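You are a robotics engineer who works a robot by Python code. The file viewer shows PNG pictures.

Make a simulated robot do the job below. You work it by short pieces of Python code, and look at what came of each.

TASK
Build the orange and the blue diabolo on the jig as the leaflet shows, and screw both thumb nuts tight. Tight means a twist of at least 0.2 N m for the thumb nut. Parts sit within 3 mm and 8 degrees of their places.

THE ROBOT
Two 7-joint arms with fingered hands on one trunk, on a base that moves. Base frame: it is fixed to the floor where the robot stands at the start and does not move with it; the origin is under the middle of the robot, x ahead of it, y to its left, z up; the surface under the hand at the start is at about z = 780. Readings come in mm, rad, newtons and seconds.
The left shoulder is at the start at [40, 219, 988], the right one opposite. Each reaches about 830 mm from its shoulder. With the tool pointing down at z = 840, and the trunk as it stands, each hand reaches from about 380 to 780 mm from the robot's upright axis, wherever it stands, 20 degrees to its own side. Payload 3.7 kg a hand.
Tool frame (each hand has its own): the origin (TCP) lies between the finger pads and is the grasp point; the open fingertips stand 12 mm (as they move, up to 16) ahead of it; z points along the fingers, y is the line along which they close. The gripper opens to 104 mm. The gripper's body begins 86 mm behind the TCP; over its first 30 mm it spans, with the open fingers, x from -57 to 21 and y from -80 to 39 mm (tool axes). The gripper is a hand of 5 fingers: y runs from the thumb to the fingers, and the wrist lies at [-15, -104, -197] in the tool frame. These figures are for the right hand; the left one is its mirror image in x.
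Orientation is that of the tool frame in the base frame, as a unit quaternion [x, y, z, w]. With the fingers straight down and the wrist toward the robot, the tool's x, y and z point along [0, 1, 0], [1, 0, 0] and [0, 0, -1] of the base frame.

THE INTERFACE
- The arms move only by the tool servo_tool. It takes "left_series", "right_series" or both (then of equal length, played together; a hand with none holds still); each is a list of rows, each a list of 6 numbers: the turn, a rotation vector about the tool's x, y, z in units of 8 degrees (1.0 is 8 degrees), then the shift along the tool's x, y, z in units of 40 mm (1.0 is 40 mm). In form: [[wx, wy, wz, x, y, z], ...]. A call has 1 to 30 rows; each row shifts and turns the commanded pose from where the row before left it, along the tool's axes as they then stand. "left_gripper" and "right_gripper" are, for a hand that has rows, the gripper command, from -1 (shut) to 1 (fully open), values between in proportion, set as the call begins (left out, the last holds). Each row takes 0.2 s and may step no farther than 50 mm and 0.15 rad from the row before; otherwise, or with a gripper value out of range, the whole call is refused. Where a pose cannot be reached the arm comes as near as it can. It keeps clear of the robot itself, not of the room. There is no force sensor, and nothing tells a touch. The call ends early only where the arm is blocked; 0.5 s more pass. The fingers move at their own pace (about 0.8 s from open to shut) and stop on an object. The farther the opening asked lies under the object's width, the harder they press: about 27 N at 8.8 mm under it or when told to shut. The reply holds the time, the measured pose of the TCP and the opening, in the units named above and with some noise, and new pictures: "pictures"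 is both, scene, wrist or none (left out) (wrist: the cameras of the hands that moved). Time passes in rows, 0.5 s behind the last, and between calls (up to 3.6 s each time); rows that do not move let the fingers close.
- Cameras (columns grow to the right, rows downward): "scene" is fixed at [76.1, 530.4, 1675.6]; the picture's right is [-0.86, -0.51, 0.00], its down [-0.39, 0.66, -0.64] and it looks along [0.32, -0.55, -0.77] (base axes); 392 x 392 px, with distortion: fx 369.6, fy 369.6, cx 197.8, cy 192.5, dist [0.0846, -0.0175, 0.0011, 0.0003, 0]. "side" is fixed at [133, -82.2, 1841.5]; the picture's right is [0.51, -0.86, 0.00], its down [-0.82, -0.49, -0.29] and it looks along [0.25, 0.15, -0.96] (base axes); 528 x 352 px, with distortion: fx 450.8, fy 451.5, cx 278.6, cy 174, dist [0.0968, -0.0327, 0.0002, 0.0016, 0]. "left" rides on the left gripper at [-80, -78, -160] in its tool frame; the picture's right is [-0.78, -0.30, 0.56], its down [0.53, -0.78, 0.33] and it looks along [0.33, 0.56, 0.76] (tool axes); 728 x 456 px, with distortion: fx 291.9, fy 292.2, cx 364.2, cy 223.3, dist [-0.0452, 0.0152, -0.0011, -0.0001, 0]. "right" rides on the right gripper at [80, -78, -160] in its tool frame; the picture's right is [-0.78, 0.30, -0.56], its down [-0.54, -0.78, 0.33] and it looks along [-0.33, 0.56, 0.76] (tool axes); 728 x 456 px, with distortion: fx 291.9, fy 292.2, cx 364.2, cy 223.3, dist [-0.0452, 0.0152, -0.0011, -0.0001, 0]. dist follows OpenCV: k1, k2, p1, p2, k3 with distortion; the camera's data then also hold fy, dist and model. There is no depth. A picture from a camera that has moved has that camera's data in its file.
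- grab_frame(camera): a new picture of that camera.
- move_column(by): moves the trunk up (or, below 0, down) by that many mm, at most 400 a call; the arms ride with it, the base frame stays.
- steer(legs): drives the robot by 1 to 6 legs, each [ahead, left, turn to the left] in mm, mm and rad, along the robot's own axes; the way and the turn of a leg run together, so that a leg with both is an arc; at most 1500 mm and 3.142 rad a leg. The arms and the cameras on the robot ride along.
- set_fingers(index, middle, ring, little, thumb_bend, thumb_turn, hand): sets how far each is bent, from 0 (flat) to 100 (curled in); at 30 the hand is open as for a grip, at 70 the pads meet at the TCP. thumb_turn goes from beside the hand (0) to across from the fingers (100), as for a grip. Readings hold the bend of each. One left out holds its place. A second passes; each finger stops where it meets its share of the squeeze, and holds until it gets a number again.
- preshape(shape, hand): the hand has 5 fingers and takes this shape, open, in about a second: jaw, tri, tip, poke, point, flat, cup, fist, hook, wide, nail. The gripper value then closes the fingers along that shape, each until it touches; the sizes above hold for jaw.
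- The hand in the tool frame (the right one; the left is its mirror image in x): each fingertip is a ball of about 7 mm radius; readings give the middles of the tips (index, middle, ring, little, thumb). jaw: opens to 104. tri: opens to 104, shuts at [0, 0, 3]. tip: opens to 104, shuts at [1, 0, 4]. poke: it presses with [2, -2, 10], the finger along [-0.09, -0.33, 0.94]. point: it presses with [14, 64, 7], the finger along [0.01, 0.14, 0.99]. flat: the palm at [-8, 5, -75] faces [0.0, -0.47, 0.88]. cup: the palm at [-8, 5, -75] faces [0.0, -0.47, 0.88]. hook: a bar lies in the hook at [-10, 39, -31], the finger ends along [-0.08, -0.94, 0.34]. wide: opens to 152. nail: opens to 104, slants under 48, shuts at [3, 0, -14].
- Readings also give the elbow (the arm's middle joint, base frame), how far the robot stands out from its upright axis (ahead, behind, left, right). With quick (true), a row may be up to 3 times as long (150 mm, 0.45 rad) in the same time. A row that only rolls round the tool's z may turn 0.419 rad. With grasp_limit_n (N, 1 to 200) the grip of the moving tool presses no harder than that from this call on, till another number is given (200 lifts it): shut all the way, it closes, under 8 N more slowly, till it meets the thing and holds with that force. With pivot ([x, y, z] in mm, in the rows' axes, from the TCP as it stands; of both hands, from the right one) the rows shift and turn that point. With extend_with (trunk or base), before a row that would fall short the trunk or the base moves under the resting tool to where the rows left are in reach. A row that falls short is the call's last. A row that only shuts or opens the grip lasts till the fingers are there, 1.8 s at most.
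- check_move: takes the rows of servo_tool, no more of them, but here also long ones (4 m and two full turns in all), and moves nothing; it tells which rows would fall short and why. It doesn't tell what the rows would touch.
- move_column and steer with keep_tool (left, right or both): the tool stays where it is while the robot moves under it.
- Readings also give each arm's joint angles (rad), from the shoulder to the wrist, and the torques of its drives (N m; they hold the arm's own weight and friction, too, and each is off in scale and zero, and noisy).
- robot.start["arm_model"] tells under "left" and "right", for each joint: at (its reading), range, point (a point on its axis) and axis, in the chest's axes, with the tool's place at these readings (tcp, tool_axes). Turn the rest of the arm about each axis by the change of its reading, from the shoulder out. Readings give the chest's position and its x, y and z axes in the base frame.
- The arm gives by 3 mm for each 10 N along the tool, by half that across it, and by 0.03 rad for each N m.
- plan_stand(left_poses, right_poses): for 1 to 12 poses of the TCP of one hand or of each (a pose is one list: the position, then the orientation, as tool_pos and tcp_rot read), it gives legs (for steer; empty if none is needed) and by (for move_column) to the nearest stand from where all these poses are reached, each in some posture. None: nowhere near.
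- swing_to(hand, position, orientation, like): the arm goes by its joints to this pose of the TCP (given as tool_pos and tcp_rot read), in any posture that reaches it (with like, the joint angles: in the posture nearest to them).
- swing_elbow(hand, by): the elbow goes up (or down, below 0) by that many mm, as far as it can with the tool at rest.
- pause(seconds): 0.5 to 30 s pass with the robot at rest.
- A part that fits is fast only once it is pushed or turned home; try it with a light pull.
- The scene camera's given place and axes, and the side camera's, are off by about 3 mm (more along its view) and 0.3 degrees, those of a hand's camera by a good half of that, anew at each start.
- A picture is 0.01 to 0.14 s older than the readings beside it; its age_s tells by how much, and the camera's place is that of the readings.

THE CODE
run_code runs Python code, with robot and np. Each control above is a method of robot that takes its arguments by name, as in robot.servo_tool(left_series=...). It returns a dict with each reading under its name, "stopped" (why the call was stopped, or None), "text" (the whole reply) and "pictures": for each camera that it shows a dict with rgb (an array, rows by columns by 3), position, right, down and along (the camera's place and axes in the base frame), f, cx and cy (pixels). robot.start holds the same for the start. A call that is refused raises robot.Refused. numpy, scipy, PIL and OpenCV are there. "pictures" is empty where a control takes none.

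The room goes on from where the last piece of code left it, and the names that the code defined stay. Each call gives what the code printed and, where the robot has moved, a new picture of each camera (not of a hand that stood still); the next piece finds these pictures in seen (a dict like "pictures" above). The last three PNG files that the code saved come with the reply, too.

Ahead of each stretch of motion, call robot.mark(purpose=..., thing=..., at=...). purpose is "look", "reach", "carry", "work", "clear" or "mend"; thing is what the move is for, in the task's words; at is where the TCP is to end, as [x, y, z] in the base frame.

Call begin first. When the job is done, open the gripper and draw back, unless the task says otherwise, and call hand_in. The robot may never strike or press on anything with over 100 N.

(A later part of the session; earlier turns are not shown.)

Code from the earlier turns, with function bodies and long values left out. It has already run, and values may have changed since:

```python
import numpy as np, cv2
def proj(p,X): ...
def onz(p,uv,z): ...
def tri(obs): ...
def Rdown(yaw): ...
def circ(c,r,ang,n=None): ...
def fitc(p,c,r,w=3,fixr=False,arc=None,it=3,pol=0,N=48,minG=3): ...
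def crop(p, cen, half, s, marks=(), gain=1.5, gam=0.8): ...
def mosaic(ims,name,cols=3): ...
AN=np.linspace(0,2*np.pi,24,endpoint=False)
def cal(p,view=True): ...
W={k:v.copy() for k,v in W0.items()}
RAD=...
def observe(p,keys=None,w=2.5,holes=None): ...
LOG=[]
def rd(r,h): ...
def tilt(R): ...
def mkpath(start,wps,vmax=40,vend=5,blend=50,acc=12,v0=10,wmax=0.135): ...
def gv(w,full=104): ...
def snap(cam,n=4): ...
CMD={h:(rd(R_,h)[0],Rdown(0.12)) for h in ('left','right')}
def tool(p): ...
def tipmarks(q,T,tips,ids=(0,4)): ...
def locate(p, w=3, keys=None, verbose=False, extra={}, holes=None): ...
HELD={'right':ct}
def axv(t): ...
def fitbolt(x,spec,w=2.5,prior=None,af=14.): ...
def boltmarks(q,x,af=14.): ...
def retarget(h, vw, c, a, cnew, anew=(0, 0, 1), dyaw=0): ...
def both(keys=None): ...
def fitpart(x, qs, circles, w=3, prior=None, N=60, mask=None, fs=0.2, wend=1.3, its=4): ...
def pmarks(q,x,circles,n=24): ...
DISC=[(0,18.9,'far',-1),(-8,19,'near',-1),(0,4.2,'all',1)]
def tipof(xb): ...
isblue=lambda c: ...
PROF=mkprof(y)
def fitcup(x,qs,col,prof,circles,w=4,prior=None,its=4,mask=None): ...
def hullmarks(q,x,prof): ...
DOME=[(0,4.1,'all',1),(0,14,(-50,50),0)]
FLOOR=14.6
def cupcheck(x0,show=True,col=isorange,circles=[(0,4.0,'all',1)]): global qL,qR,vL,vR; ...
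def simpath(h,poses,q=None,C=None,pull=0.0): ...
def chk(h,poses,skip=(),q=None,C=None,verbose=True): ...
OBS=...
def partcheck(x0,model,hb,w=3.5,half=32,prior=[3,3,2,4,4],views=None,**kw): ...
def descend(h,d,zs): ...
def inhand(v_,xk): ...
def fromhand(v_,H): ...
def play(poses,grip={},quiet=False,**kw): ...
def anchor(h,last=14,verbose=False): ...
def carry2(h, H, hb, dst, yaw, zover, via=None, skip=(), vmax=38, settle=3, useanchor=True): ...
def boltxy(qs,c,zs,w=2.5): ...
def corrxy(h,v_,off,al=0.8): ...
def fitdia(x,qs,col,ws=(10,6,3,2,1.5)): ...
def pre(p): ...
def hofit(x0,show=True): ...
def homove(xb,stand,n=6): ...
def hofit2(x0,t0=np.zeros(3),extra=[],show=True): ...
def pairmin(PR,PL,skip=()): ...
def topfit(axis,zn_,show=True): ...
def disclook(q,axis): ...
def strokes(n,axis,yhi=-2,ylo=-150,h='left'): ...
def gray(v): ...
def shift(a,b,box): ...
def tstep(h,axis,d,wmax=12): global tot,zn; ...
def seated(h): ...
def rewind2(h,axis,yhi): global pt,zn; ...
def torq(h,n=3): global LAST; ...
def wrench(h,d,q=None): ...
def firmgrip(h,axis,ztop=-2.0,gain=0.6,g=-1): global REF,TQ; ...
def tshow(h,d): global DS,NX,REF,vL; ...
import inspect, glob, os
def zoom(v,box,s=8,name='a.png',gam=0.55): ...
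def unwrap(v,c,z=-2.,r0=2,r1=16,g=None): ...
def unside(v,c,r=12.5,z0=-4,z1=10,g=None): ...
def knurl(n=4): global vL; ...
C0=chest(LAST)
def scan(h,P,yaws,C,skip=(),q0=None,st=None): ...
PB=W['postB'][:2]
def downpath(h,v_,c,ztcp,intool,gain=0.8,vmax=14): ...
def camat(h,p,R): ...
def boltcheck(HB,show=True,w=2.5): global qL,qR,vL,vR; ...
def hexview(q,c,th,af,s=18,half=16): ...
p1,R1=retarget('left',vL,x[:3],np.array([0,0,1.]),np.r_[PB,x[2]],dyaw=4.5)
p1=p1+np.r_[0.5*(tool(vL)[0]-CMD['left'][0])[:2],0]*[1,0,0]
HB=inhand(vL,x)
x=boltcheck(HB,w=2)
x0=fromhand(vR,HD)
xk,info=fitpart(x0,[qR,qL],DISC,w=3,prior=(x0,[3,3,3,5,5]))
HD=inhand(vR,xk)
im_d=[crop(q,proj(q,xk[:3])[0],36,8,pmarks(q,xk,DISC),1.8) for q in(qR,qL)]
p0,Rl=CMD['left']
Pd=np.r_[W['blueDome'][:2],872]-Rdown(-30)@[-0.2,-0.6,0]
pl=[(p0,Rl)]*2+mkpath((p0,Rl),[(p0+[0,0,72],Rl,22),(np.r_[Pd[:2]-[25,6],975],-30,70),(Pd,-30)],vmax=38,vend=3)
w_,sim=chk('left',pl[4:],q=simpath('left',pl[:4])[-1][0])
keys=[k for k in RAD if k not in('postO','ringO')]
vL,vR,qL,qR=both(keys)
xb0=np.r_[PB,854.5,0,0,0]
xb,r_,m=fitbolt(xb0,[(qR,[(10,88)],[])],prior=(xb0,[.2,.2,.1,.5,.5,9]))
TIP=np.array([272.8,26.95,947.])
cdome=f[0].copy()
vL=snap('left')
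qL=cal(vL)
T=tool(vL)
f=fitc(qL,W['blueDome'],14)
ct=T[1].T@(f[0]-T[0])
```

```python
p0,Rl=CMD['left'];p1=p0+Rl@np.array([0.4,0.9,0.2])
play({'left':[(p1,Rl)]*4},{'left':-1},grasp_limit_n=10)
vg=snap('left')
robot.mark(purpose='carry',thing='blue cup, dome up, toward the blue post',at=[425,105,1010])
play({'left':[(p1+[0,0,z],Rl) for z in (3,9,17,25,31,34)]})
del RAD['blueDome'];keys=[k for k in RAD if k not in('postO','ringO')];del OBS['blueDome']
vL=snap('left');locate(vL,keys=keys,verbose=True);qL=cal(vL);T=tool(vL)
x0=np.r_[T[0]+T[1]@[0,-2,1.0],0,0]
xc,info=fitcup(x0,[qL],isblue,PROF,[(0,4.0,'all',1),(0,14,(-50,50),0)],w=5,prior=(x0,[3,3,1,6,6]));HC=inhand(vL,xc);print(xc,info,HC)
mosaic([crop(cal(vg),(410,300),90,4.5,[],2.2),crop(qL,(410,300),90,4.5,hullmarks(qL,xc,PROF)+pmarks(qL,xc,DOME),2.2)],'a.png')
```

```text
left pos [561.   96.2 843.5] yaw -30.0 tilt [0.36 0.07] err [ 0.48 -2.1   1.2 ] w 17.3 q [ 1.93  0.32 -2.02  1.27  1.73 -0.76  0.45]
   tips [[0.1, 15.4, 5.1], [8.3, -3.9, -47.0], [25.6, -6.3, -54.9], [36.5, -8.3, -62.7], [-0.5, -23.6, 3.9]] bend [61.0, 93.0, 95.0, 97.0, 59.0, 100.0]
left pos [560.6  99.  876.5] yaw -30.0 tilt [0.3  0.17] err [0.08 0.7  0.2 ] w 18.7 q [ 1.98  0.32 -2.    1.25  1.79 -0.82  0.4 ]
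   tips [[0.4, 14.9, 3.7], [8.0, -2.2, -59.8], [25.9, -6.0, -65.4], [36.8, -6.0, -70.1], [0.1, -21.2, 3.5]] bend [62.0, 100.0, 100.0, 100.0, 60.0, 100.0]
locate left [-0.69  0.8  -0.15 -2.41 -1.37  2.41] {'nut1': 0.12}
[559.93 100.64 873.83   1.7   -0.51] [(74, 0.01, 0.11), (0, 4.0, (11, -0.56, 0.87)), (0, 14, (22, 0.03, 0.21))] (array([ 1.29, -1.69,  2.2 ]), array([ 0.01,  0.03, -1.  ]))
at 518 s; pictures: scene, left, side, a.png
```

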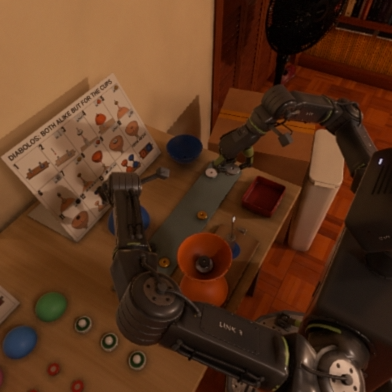

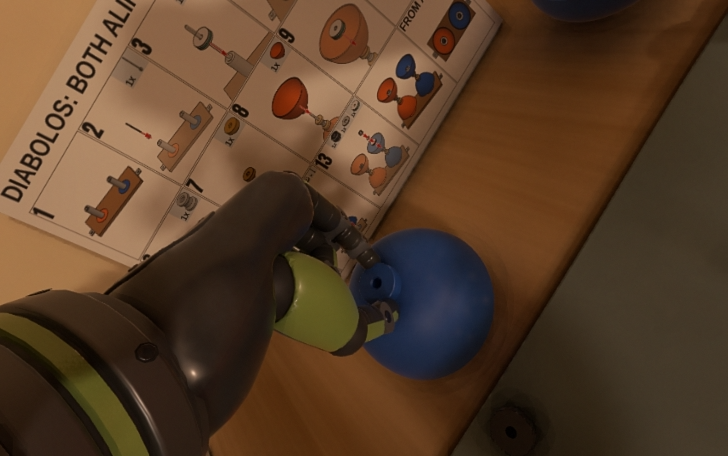

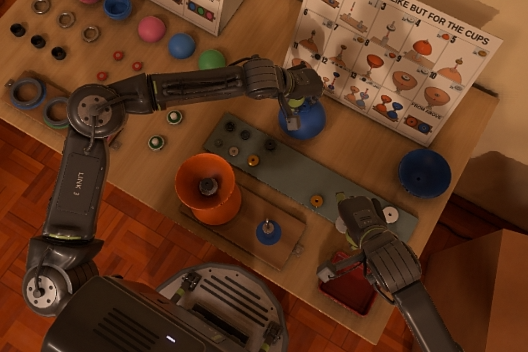

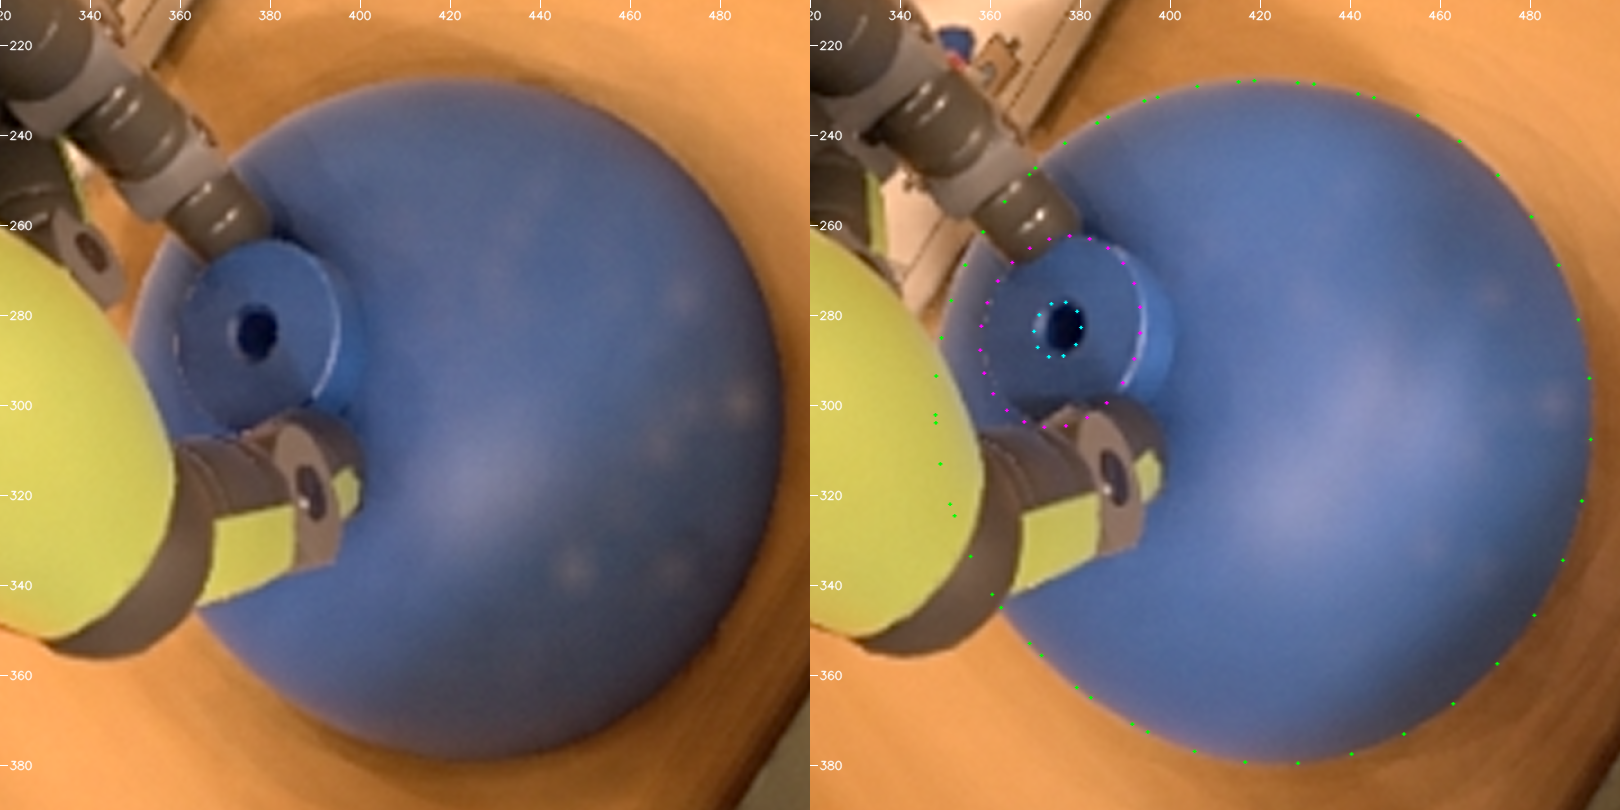

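```python
for P,y in (((425,105,1010),-60),((430,110,1000),-55),((425,95,1000),-65),((435,120,1000),-65)):
    q=camat('left',np.array(P,float),Rdown(y));print(P,y,q['position'].round(),proj(q,[W['postB'],np.r_[PB,947],np.r_[PB,975],W['cf2']]).round().tolist(),scan('left',np.array(P,float),(y,),C0))
CMD['left']=anchor('left')
pl=mkpath(CMD['left'],[([552,100,975],-34,60),([430,105,1002],-62)],vmax=30)
pr,w_=carry2('right',HD,8,TIP+[0,0,5],36,985,via=[([325,-75,985],42,40)],vmax=26)
n=max(len(pl),len(pr));pr=[CMD['right']]*(n-len(pr))+pr;pl=pl+[pl[-1]]*(n-len(pl))
pairmin(pr,pl);print(pr[-1][0],[p[0].round().tolist() for p in pr])
S=simpath('right',pr)[-1][3];print('dome to right hand',(np.linalg.norm(S[:,:3]-[430,105,950],axis=1)-S[:,3]-62).min())
```

```text
(425, 105, 1010) -60 [ 319.  131. 1170.] [[627.0, 228.0], [648.0, 179.0], [658.0, 156.0], [493.0, 205.0]] -60: mg0.79 O89
(430, 110, 1000) -55 [ 323.  127. 1160.] [[649.0, 234.0], [683.0, 182.0], [700.0, 157.0], [506.0, 199.0]] -55: mg0.83 O82
(425, 95, 1000) -65 [ 322.  131. 1160.] [[618.0, 221.0], [636.0, 169.0], [645.0, 144.0], [482.0, 208.0]] -65: mg0.78 O86
(435, 120, 1000) -65 [ 332.  156. 1160.] [[625.0, 193.0], [646.0, 131.0], [656.0, 101.0], [488.0, 190.0]] -65: mg0.76 O90
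right rows 13 ikerr 0.0 margin 0.21 {'B': (28, 12, 43), 'O': (63, 12, 37), 'arm': (95,), 'table': (104, 0, 7)}
rows 13 arms 93 R 28 B L 88 O margins 0.21 0.59 ik 0.0 steps [0.03 0.11]
[272.69  22.6  943.75] [[340.0, -106.0, 946.0], [333.0, -91.0, 964.0], [324.0, -73.0, 978.0], [312.0, -51.0, 984.0], [300.0, -29.0, 985.0], [289.0, -7.0, 985.0], [277.0, 14.0, 982.0], [273.0, 23.0, 966.0], [273.0, 23.0, 953.0], [273.0, 23.0, 947.0], [273.0, 23.0, 946.0], [273.0, 23.0, 945.0], [273.0, 23.0, 944.0]]
dome to right hand 78.78390205535871
at 518 s; pictures: none, as the robot has not moved
```

```python
pl=mkpath(CMD['left'],[([552,98,975],-34,60),([425,95,1000],-68)],vmax=30)
pr,w_=carry2('right',HD,8,TIP+[0,0,5],36,972,via=[([325,-75,970],42,40)],vmax=24,settle=2)
n=max(len(pl),len(pr));pr=[CMD['right']]*(n-len(pr))+pr;pl=pl+[pl[-1]]*(n-len(pl))
d,st=pairmin(pr,pl);assert d>20 and st<.15
robot.mark(purpose='carry',thing='white disc onto the blue bolt',at=[273,23,900])
play({'left':pl,'right':pr})
def stereo(h,H,model,hb,w=3,zs=None,half=32,prior=[3,3,2,4,4]):
    global vL,vR,qL,qR
    vL,vR,qL,qR=both(keys);v_=vR if h=='right' else vL
    print(list(vL['obs']),list(vR['obs']),'tcp',tool(v_)[0],'cmd',CMD[h][0])
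    xk,b=partcheck(fromhand(v_,H),model,hb,w=w,half=half,prior=prior)
    if zs is not None:
        c=boltxy([qR,qL],np.r_[TIP[:2],0],zs);print('bolt',c,'off from bolt',b[:2]-c[0][:2])
    print('in hand',inhand(v_,xk));return xk,b
xk,b=stereo('right',HD,DISC,8,zs=np.arange(875,925,2.))
```

```text
right rows 12 ikerr 0.0 margin 0.22 {'B': (28, 11, 43), 'O': (63, 11, 37), 'arm': (95,), 'table': (103, 0, 7)}
rows 12 arms 99 R 28 B L 87 O margins 0.22 0.59 ik 0.0 steps [0.02 0.12]
left pos [424.8  95.7 999.2] yaw -67.9 tilt [0.07 0.25] err [-0.2  0.7 -0.8] w 18.7 q [ 2.1   0.53 -1.67  1.49  2.14 -1.15 -0.22]
   tips [[0.4, 14.9, 3.7], [8.0, -2.2, -59.8], [25.2, -3.9, -66.2], [37.0, -6.4, -71.0], [0.1, -21.2, 3.5]] bend [62.0, 100.0, 100.0, 100.0, 60.0, 100.0]
right pos [273.1  23.2 941.7] yaw 36.1 tilt [-1.69 -0.04] err [ 0.41  0.6  -2.05] w 36.8 q [ 1.71  0.59 -1.08  2.28 -1.65  1.61 -2.08]
   tips [[2.1, 27.2, -14.3], [-8.7, -4.8, -53.8], [-25.1, -6.7, -61.7], [-36.0, -7.5, -67.0], [2.3, -23.0, -14.6]] bend [65.0, 97.0, 99.0, 100.0, 49.0, 100.0]
['w4', 'cf2', 'sw2', 'ringB', 'cd1'] ['sp2', 'postB', 'ringB', 'cd1', 'nut1'] tcp [273.67  24.   943.08] cmd [272.69  22.6  943.75]
[273.97  28.51 958.81   0.66  -1.12] [(0, 0, 18.9, 20, 0.09, 0.49), (0, -8, 19, 25, 0.15, 0.15), (0, 0, 4.2, 15, 0.64, 0.64), (1, 0, 18.9, 13, 0.09, 0.11), (1, -8, 19, 19, -0.13, 0.15), (1, 0, 4.2, 16, -0.25, 0.48)] 
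bottom [273.87  28.67 950.81] tip [272.8   26.95 947.  ] off [1.07 1.72 3.81]
bolt (array([272.68,  26.78,   0.  ]), np.float64(2.7627563720873893), [22, 22, 20, 17], np.float64(0.11853249847619014)) off from bolt [1.2  1.89]
in hand (array([  3.74,   2.49, -15.73]), array([-0.01, -0.03, -1.  ]))
at 521 s; pictures: scene, right, left, side, a.png
```

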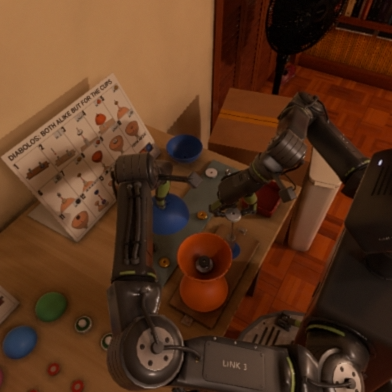

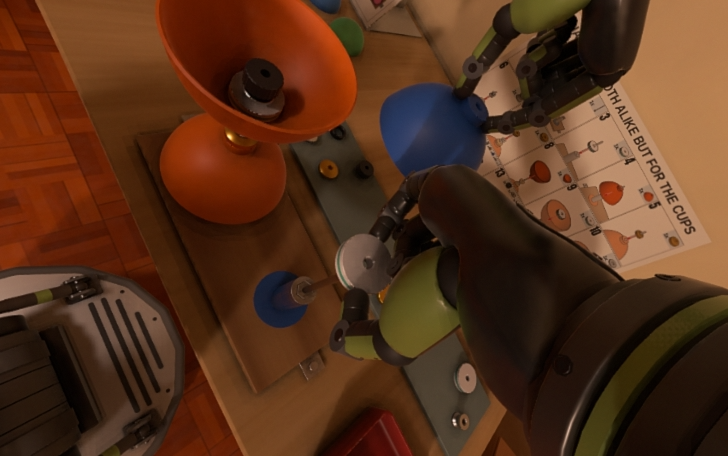

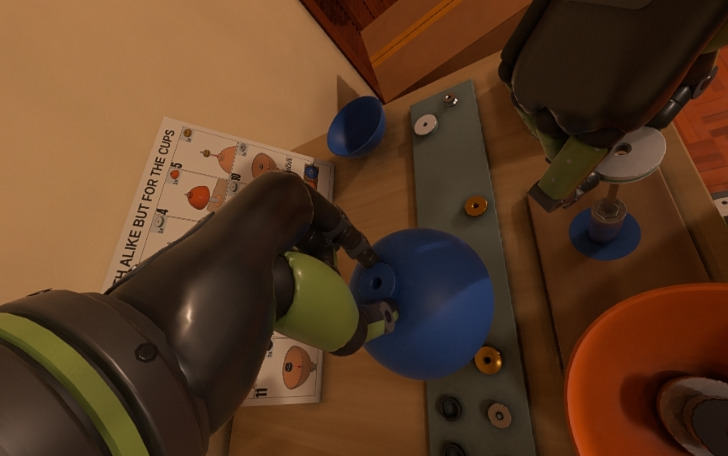

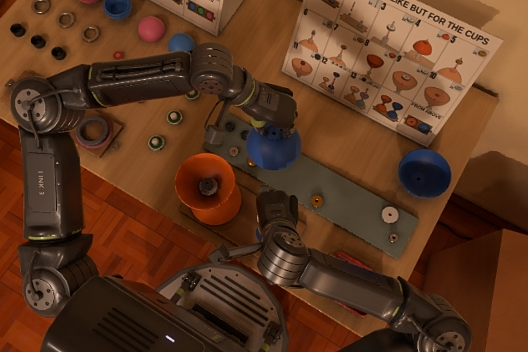

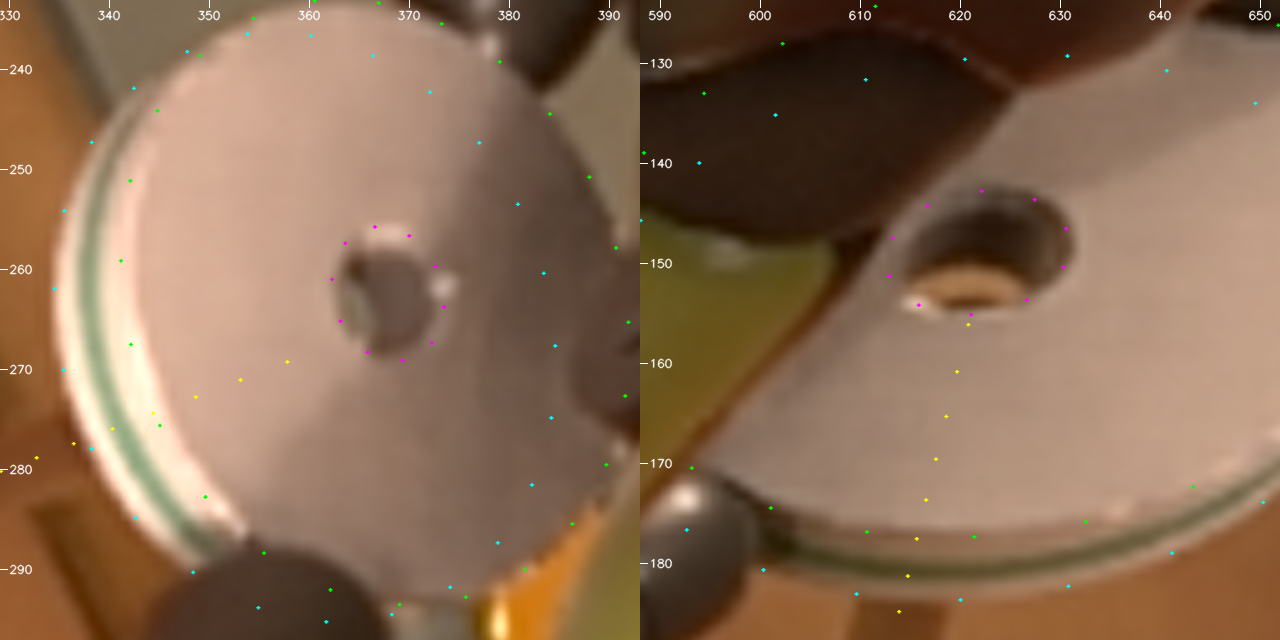

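```python
HD=inhand(vR,xk)
d=corrxy('right',vR,[1.15,1.85],0.6);print(d)
descend('right',d,(0.3,1.8,4,6.5,9.5,13,17))
xk,b=stereo('right',HD,DISC[:2],8,zs=np.arange(875,910,2.))
```

```text
[-0.56 -1.01]
right pos [273.   22.5 927.2] yaw 36.1 tilt [-1.69 -0.04] err [0.87 0.91 0.45] w 36.8 q [ 1.68  0.61 -1.1   2.31 -1.69  1.59 -2.08]
   tips [[2.1, 27.2, -14.3], [-8.7, -4.8, -53.8], [-25.1, -6.7, -61.7], [-36.0, -7.5, -67.0], [2.3, -23.0, -14.6]] bend [65.0, 97.0, 99.0, 100.0, 49.0, 100.0]
['w4', 'sw2', 'ringB', 'cd1'] ['sp2', 'postB', 'ringB', 'cd1', 'nut1'] tcp [273.85  22.39 927.01] cmd [272.13  21.59 926.75]
[273.94  26.81 943.     0.28  -0.7 ] [(0, 0, 18.9, 20, -0.0, 0.27), (0, -8, 19, 25, 0.02, 0.06), (1, 0, 18.9, 13, 0.04, 0.17), (1, -8, 19, 21, -0.03, 0.07)] 
bottom [273.9  26.9 935. ] tip [272.8   26.95 947.  ] off [  1.1   -0.05 -12.  ]
bolt (array([273.02,  26.71,   0.  ]), np.float64(2.748420233801953), [18, 16, 13, 9], np.float64(0.16213288605267792)) off from bolt [0.88 0.2 ]
in hand (array([  3.77,   2.29, -15.98]), array([ 0.  , -0.03, -1.  ]))
at 524 s; pictures: scene, right, side, a.png
```

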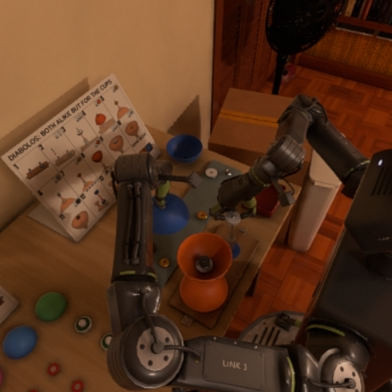

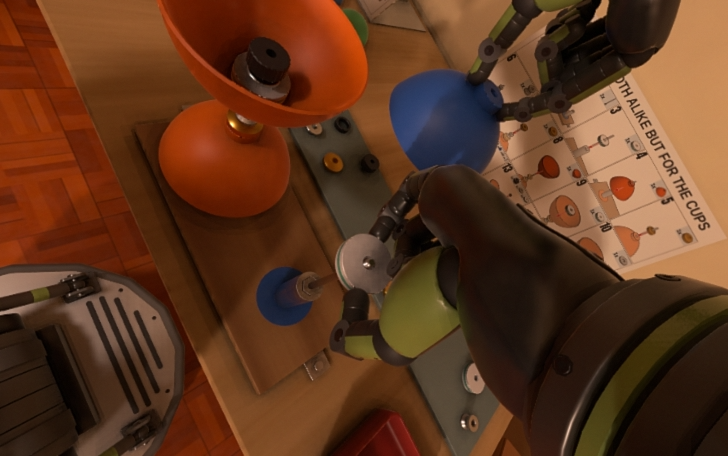

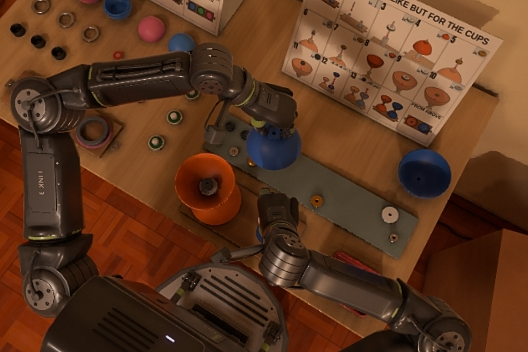

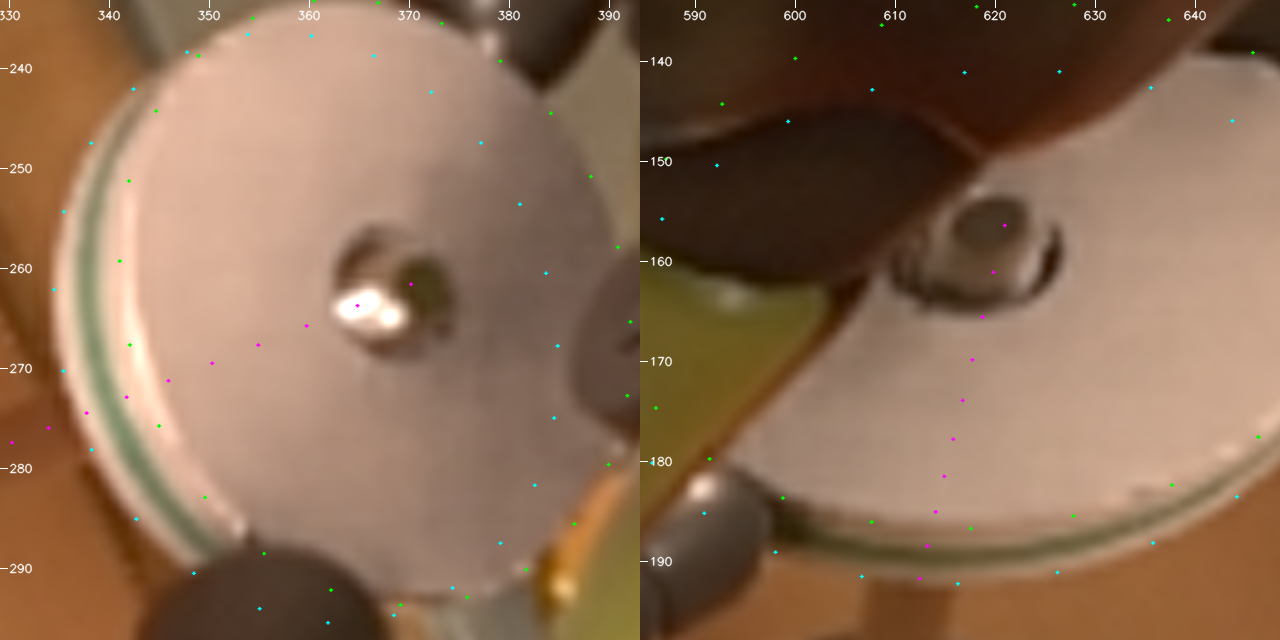

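```python
HC2=None
x0=fromhand(vL,HC);xc,info=fitcup(x0,[qL,qR],isblue,PROF,[(0,4.0,'all',1,[0]),(0,14,(-50,50),0,[0])],w=3,prior=(x0,[3,3,3,6,6]));HC=inhand(vL,xc);print(xc,info,HC)
p0,Rr=CMD['right'];p1=p0+[-0.3,0.3,896-tool(vR)[0][2]]
play({'right':mkpath((p0,Rr),[(p1,Rr)],vmax=10,v0=5,vend=5)},quiet=True)
robot.mark(purpose='clear',thing='white disc on the blue bolt',at=[345,-115,950])
ps=[(p1,Rr)]*2+mkpath((p1,Rr),[(p1+[0,0,78],Rr,22),([345,-115,950],45)],vmax=34)
play({'right':ps},{'right':gv(54)})
vL,vR,qL,qR=both(keys);print(list(vL['obs']),list(vR['obs']))
xb0=np.r_[PB,854.5,0,0,0]
xb,r_,m=fitbolt(xb0,[(qR,[(28,88)],[]),(qL,[(28,88)],[])],prior=(xb0,[1,1,.1,2,2,9]));print(xb,r_,m,tipof(xb))
xd,info=fitpart(np.r_[PB,863,0,0],[qR,qL],DISC[:2],w=2.5);print(xd,info)
mosaic([crop(q,proj(q,xb[:3]+[0,0,50])[0],65,6,boltmarks(q,xb)[:1]+pmarks(q,xd,DISC[:2]),1.5) for q in (qR,qL)],'a.png')
```

```text
[422.95  99.38 997.76  -0.07  -1.49] [(73, 0.01, 0.11), (56, 0.06, 0.12), (0, 4.0, (20, 0.31, 0.41)), (0, 14, (21, 0.01, 0.09))] (array([ 0.33, -2.18,  1.73]), array([-0.01,  0.02, -1.  ]))
right pos [ 344.9 -116.3  950.6] yaw 45.0 tilt [-0.15 -0.06] err [-0.1 -1.3  0.6] w 54.3 q [ 1.51  1.01 -0.92  2.08 -1.49  1.49 -2.85]
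   tips [[-0.3, 34.3, -9.0], [-9.1, -4.5, -47.3], [-25.6, -7.3, -55.5], [-36.1, -8.9, -61.8], [0.2, -35.5, -10.6]] bend [55.0, 93.0, 95.0, 96.0, 38.0, 100.0]
['w4', 'ringB', 'cd1'] ['sw2', 'ringB', 'cd1', 'nut1']
[272.24  25.32 854.5    0.15   0.55   0.  ] 2.8640837455848773 0.12656782406484826 [272.48  26.2  947.  ]
[272.39  26.46 863.36   0.68  -2.79] [(0, 0, 18.9, 34, -0.02, 0.11), (0, -8, 19, 30, -0.1, 0.15), (1, 0, 18.9, 33, -0.12, 0.21), (1, -8, 19, 33, -0.19, 0.19)]
at 528 s; pictures: scene, right, side, a.png
```

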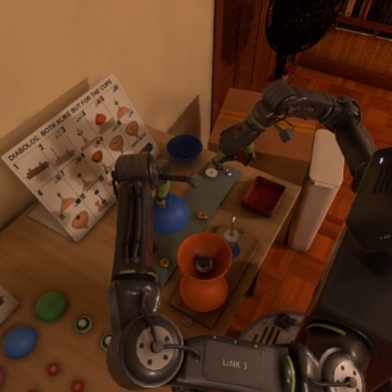

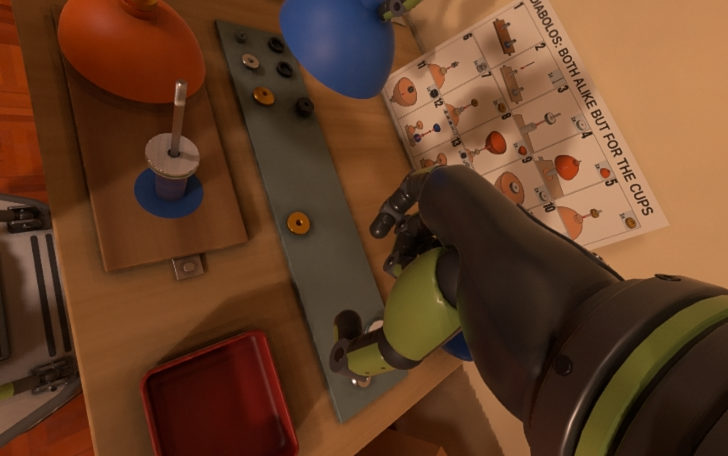

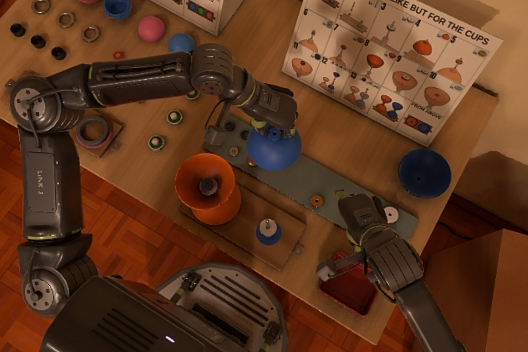

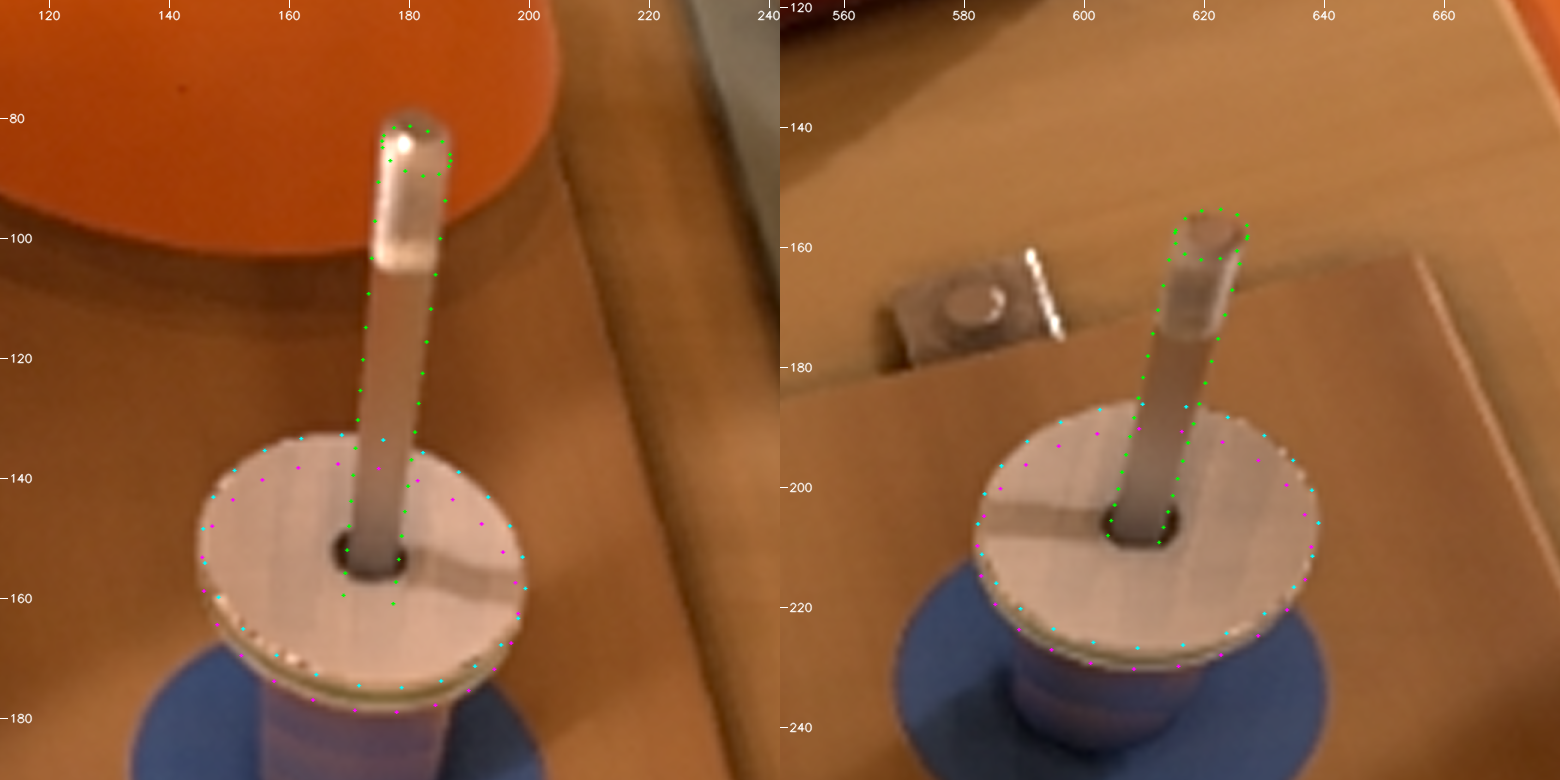

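```python
print(tri([(qR,np.array([181.3,81.5])),(qL,np.array([621.5,157.5]))]))
TIP=np.array([272.7,26.85,947.]);AXB=TIP[:2].copy()
p0=CMD['left'][0]
pl,w_=carry2('left',HC,FLOOR,TIP+[0,0,4.5],-38,1030,via=[([385,50,1030],-58,45)],vmax=24,settle=3)
print([(p[0].round().tolist(),round(np.linalg.norm(p[0][:2]-OBS['O'][0])-120)) for p in pl])
assert min(v[0] for v in w_.values())>15
robot.mark(purpose='carry',thing='blue cup, dome up, onto the blue bolt',at=[273,27,908])
play({'left':pl})
xc=cupcheck(np.r_[TIP+[0,0,FLOOR+4.5],0,0],col=isblue);print(list(vL['obs']),list(vR['obs']),tool(vL)[0],CMD['left'][0],inhand(vL,xc))
```

```text
(array([272.65,  27.18, 946.65]), array([0.11, 0.02, 0.11, 0.01]))
left rows 14 ikerr 0.0 margin 0.38 {'B': (51, 13, 43), 'O': (53, 13, 40), 'arm': (78,), 'table': (206, 0, 4)}
[([416.0, 84.0, 1007.0], 47), ([401.0, 69.0, 1017.0], 44), ([383.0, 55.0, 1025.0], 40), ([362.0, 46.0, 1029.0], 33), ([339.0, 40.0, 1030.0], 27), ([315.0, 34.0, 1030.0], 23), ([292.0, 29.0, 1027.0], 23), ([276.0, 26.0, 1012.0], 25), ([274.0, 25.0, 991.0], 25), ([274.0, 25.0, 977.0], 25), ([274.0, 25.0, 971.0], 25), ([274.0, 25.0, 970.0], 25), ([274.0, 25.0, 969.0], 25), ([274.0, 25.0, 968.0], 25)]
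left pos [274.3  26.9 968.2] yaw -37.8 tilt [ 0.61 -0.72] err [0.11 1.63 0.33] w 18.3 q [ 2.54  0.4  -1.88  2.13  1.81 -0.87  1.1 ]
   tips [[0.4, 15.7, 4.0], [8.0, -2.2, -59.8], [25.2, -3.9, -66.2], [37.0, -6.4, -71.0], [0.5, -21.9, 3.3]] bend [62.0, 100.0, 100.0, 100.0, 61.0, 100.0]
[272.07  27.99 966.37  -0.41  -0.55] [(66, 0.19, 0.2), (62, -0.11, 0.23), (0, 4.0, (20, 0.72, 0.72)), (1, 4.0, (18, -0.13, 0.26))] 
bottom [272.17  28.13 951.77] tip [272.7   26.85 947.  ]
['sp2'] ['cf2', 'cd1', 'nut1'] [274.03  26.5  967.45] [274.19  25.27 967.87] (array([-0.03, -2.48,  1.05]), array([-0.01,  0.01, -1.  ]))
at 532 s; pictures: scene, left, side, a.png
```

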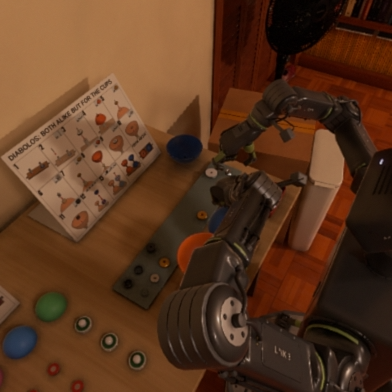

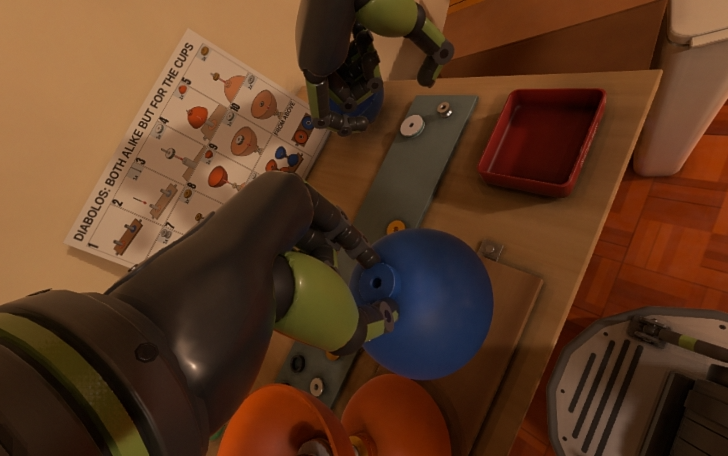

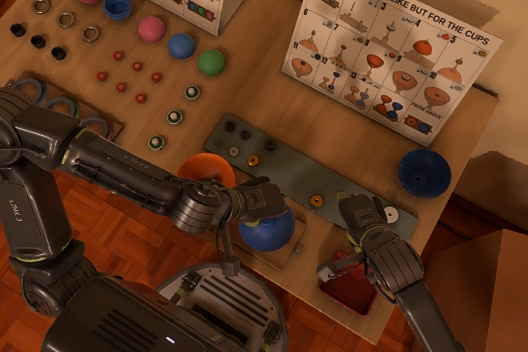

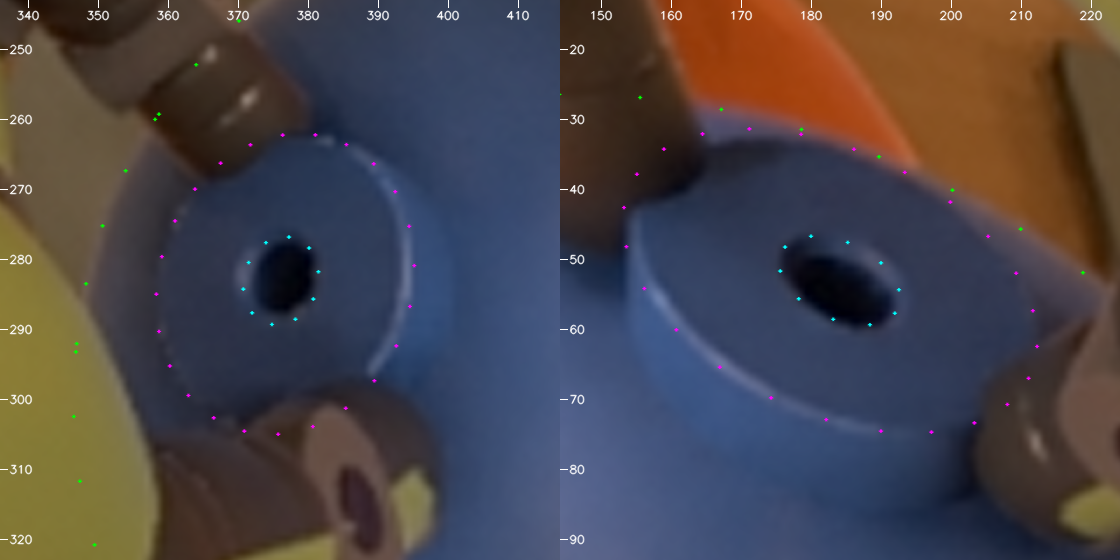

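```python
print(onz(qR,np.array([181.3,81.5]),946.8))
HC=inhand(vL,xc);off=xc[:3]-FLOOR*axv(xc[3:5])-np.array([272.7,27.0,947])
d=corrxy('left',vL,off,0.5);print(d)
descend('left',d,(0.6,2.2,4.4,7,10,13))
xc=cupcheck(fromhand(snap('left',1),HC),col=isblue);print(list(vL['obs']),list(vR['obs']),tool(vL)[0],CMD['left'][0],inhand(vL,xc))
```

```text
[271.66  25.62 946.8 ]
[ 0.44 -0.52]
left pos [272.9  25.8 955.9] yaw -37.8 tilt [ 0.61 -0.72] err [-1.74  1.04  1.03] w 18.3 q [ 2.53  0.39 -1.9   2.15  1.76 -0.85  1.15]
   tips [[0.4, 15.7, 4.0], [8.0, -2.2, -59.8], [25.2, -3.9, -66.2], [37.0, -6.4, -71.0], [0.5, -21.9, 3.3]] bend [62.0, 100.0, 100.0, 100.0, 61.0, 100.0]
[271.35  26.91 954.07  -0.72  -1.3 ] [(67, 0.21, 0.32), (64, -0.07, 0.17), (0, 4.0, (16, 0.59, 0.59)), (1, 4.0, (21, 0.62, 0.62))] 
bottom [271.54  27.24 939.47] tip [272.7   26.85 947.  ]
['w4', 'cf2', 'sp2'] ['cf2', 'cd1', 'nut1'] [273.66  26.27 955.46] [274.64  24.76 954.87] (array([-0.91, -2.23,  1.36]), array([-0.03,  0.02, -1.  ]))
at 534 s; pictures: scene, left, side, a.png
```

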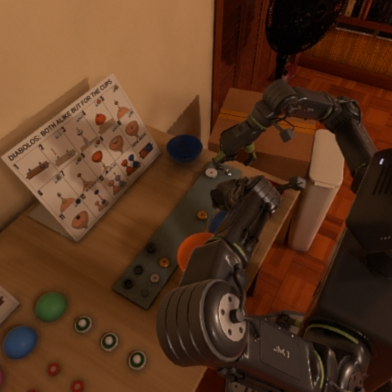

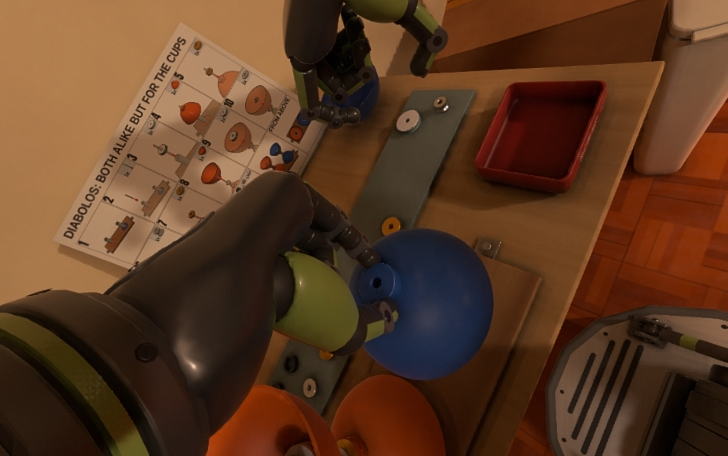

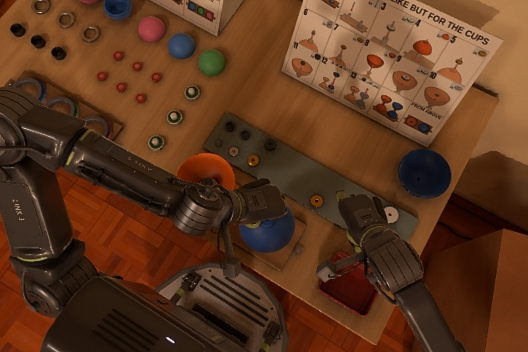

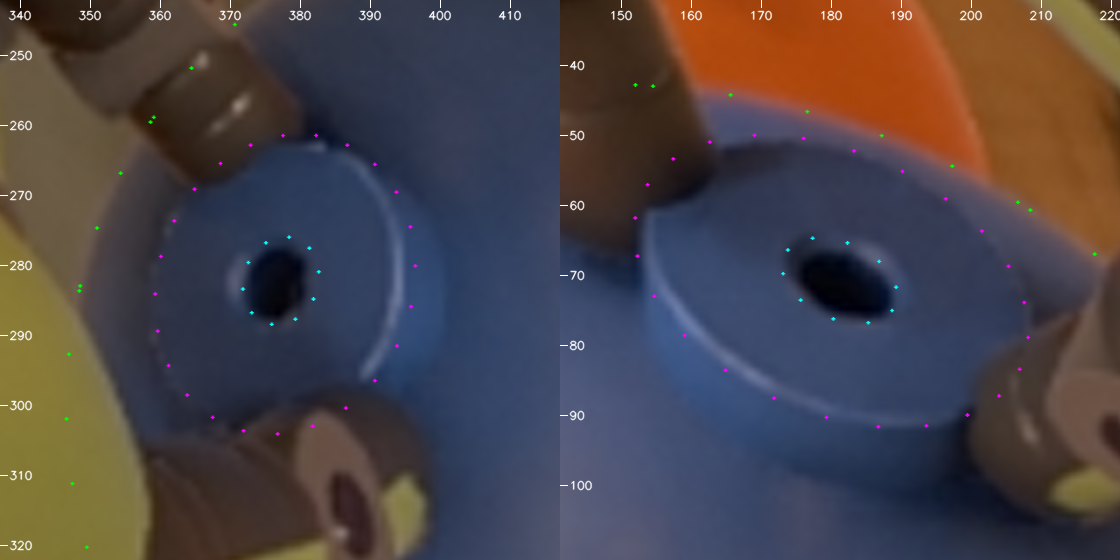

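```python
p0,Rl=CMD['left'];T=tool(vL);p1=p0+[0.2,0.3,906-T[0][2]]
play({'left':mkpath(CMD['left'],[(p1,Rl)],vmax=11,v0=5,vend=4)},quiet=True)
vL,vR,qL,qR=both(keys)
xc2,info=fitcup(np.r_[TIP[:2],905,0,0],[qL,qR],isblue,PROF,[],w=4);print(xc2,info)
mosaic([crop(qR,proj(qR,np.r_[TIP[:2],905])[0],60,6,[],1.6),crop(qL,(375,280),60,6,[],1.6)],'a.png')
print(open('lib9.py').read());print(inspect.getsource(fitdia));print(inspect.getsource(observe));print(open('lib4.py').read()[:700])
```

```text
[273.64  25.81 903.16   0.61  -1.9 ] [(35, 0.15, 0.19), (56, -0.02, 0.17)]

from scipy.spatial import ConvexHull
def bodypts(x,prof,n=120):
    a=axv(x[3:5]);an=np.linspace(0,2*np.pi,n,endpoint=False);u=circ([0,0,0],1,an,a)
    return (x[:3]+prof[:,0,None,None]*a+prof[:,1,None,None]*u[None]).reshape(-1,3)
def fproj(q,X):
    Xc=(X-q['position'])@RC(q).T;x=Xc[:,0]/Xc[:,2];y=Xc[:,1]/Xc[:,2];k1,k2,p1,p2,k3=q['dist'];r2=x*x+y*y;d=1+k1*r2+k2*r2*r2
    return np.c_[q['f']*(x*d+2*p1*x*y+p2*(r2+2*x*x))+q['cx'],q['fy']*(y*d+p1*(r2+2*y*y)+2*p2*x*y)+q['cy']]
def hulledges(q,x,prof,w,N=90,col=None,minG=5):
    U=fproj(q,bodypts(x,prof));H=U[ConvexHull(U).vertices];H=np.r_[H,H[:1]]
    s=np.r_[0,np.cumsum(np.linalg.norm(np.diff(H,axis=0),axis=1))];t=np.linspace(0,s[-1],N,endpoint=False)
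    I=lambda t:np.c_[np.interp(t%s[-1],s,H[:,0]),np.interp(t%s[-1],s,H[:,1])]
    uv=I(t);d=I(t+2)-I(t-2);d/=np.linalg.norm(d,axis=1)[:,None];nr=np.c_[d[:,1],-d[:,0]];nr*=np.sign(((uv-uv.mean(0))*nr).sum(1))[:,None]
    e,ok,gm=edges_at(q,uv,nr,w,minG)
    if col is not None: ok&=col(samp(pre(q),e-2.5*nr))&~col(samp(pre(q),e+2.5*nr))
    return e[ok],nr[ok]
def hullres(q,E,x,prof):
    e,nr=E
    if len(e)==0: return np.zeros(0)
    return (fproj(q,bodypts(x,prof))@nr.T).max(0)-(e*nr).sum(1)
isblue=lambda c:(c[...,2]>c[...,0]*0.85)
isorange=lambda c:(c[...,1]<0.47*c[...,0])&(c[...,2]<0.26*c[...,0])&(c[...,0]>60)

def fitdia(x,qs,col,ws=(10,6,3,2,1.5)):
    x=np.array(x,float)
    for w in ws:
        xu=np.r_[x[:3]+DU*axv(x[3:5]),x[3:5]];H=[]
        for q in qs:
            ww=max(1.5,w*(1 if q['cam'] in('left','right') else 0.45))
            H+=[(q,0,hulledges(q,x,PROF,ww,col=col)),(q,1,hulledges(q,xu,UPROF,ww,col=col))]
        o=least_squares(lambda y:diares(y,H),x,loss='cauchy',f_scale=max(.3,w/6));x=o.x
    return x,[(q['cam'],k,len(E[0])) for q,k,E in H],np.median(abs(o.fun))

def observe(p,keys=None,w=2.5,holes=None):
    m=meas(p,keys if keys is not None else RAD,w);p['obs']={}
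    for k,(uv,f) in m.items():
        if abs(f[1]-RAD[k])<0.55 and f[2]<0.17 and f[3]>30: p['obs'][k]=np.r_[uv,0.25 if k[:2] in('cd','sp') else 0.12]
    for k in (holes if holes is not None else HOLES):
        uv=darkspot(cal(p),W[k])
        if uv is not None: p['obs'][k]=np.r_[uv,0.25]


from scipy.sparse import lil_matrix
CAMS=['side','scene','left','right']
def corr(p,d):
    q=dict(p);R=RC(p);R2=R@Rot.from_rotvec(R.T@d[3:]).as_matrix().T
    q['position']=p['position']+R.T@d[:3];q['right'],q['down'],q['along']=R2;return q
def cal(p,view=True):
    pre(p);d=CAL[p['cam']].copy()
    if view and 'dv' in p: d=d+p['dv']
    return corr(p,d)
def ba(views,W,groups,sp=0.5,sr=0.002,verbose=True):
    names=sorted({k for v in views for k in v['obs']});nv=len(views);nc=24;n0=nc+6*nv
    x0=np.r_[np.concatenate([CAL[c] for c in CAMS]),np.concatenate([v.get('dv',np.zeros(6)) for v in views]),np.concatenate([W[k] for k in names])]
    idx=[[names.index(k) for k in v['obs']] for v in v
at 535 s; pictures: scene, left, side, a.png
```

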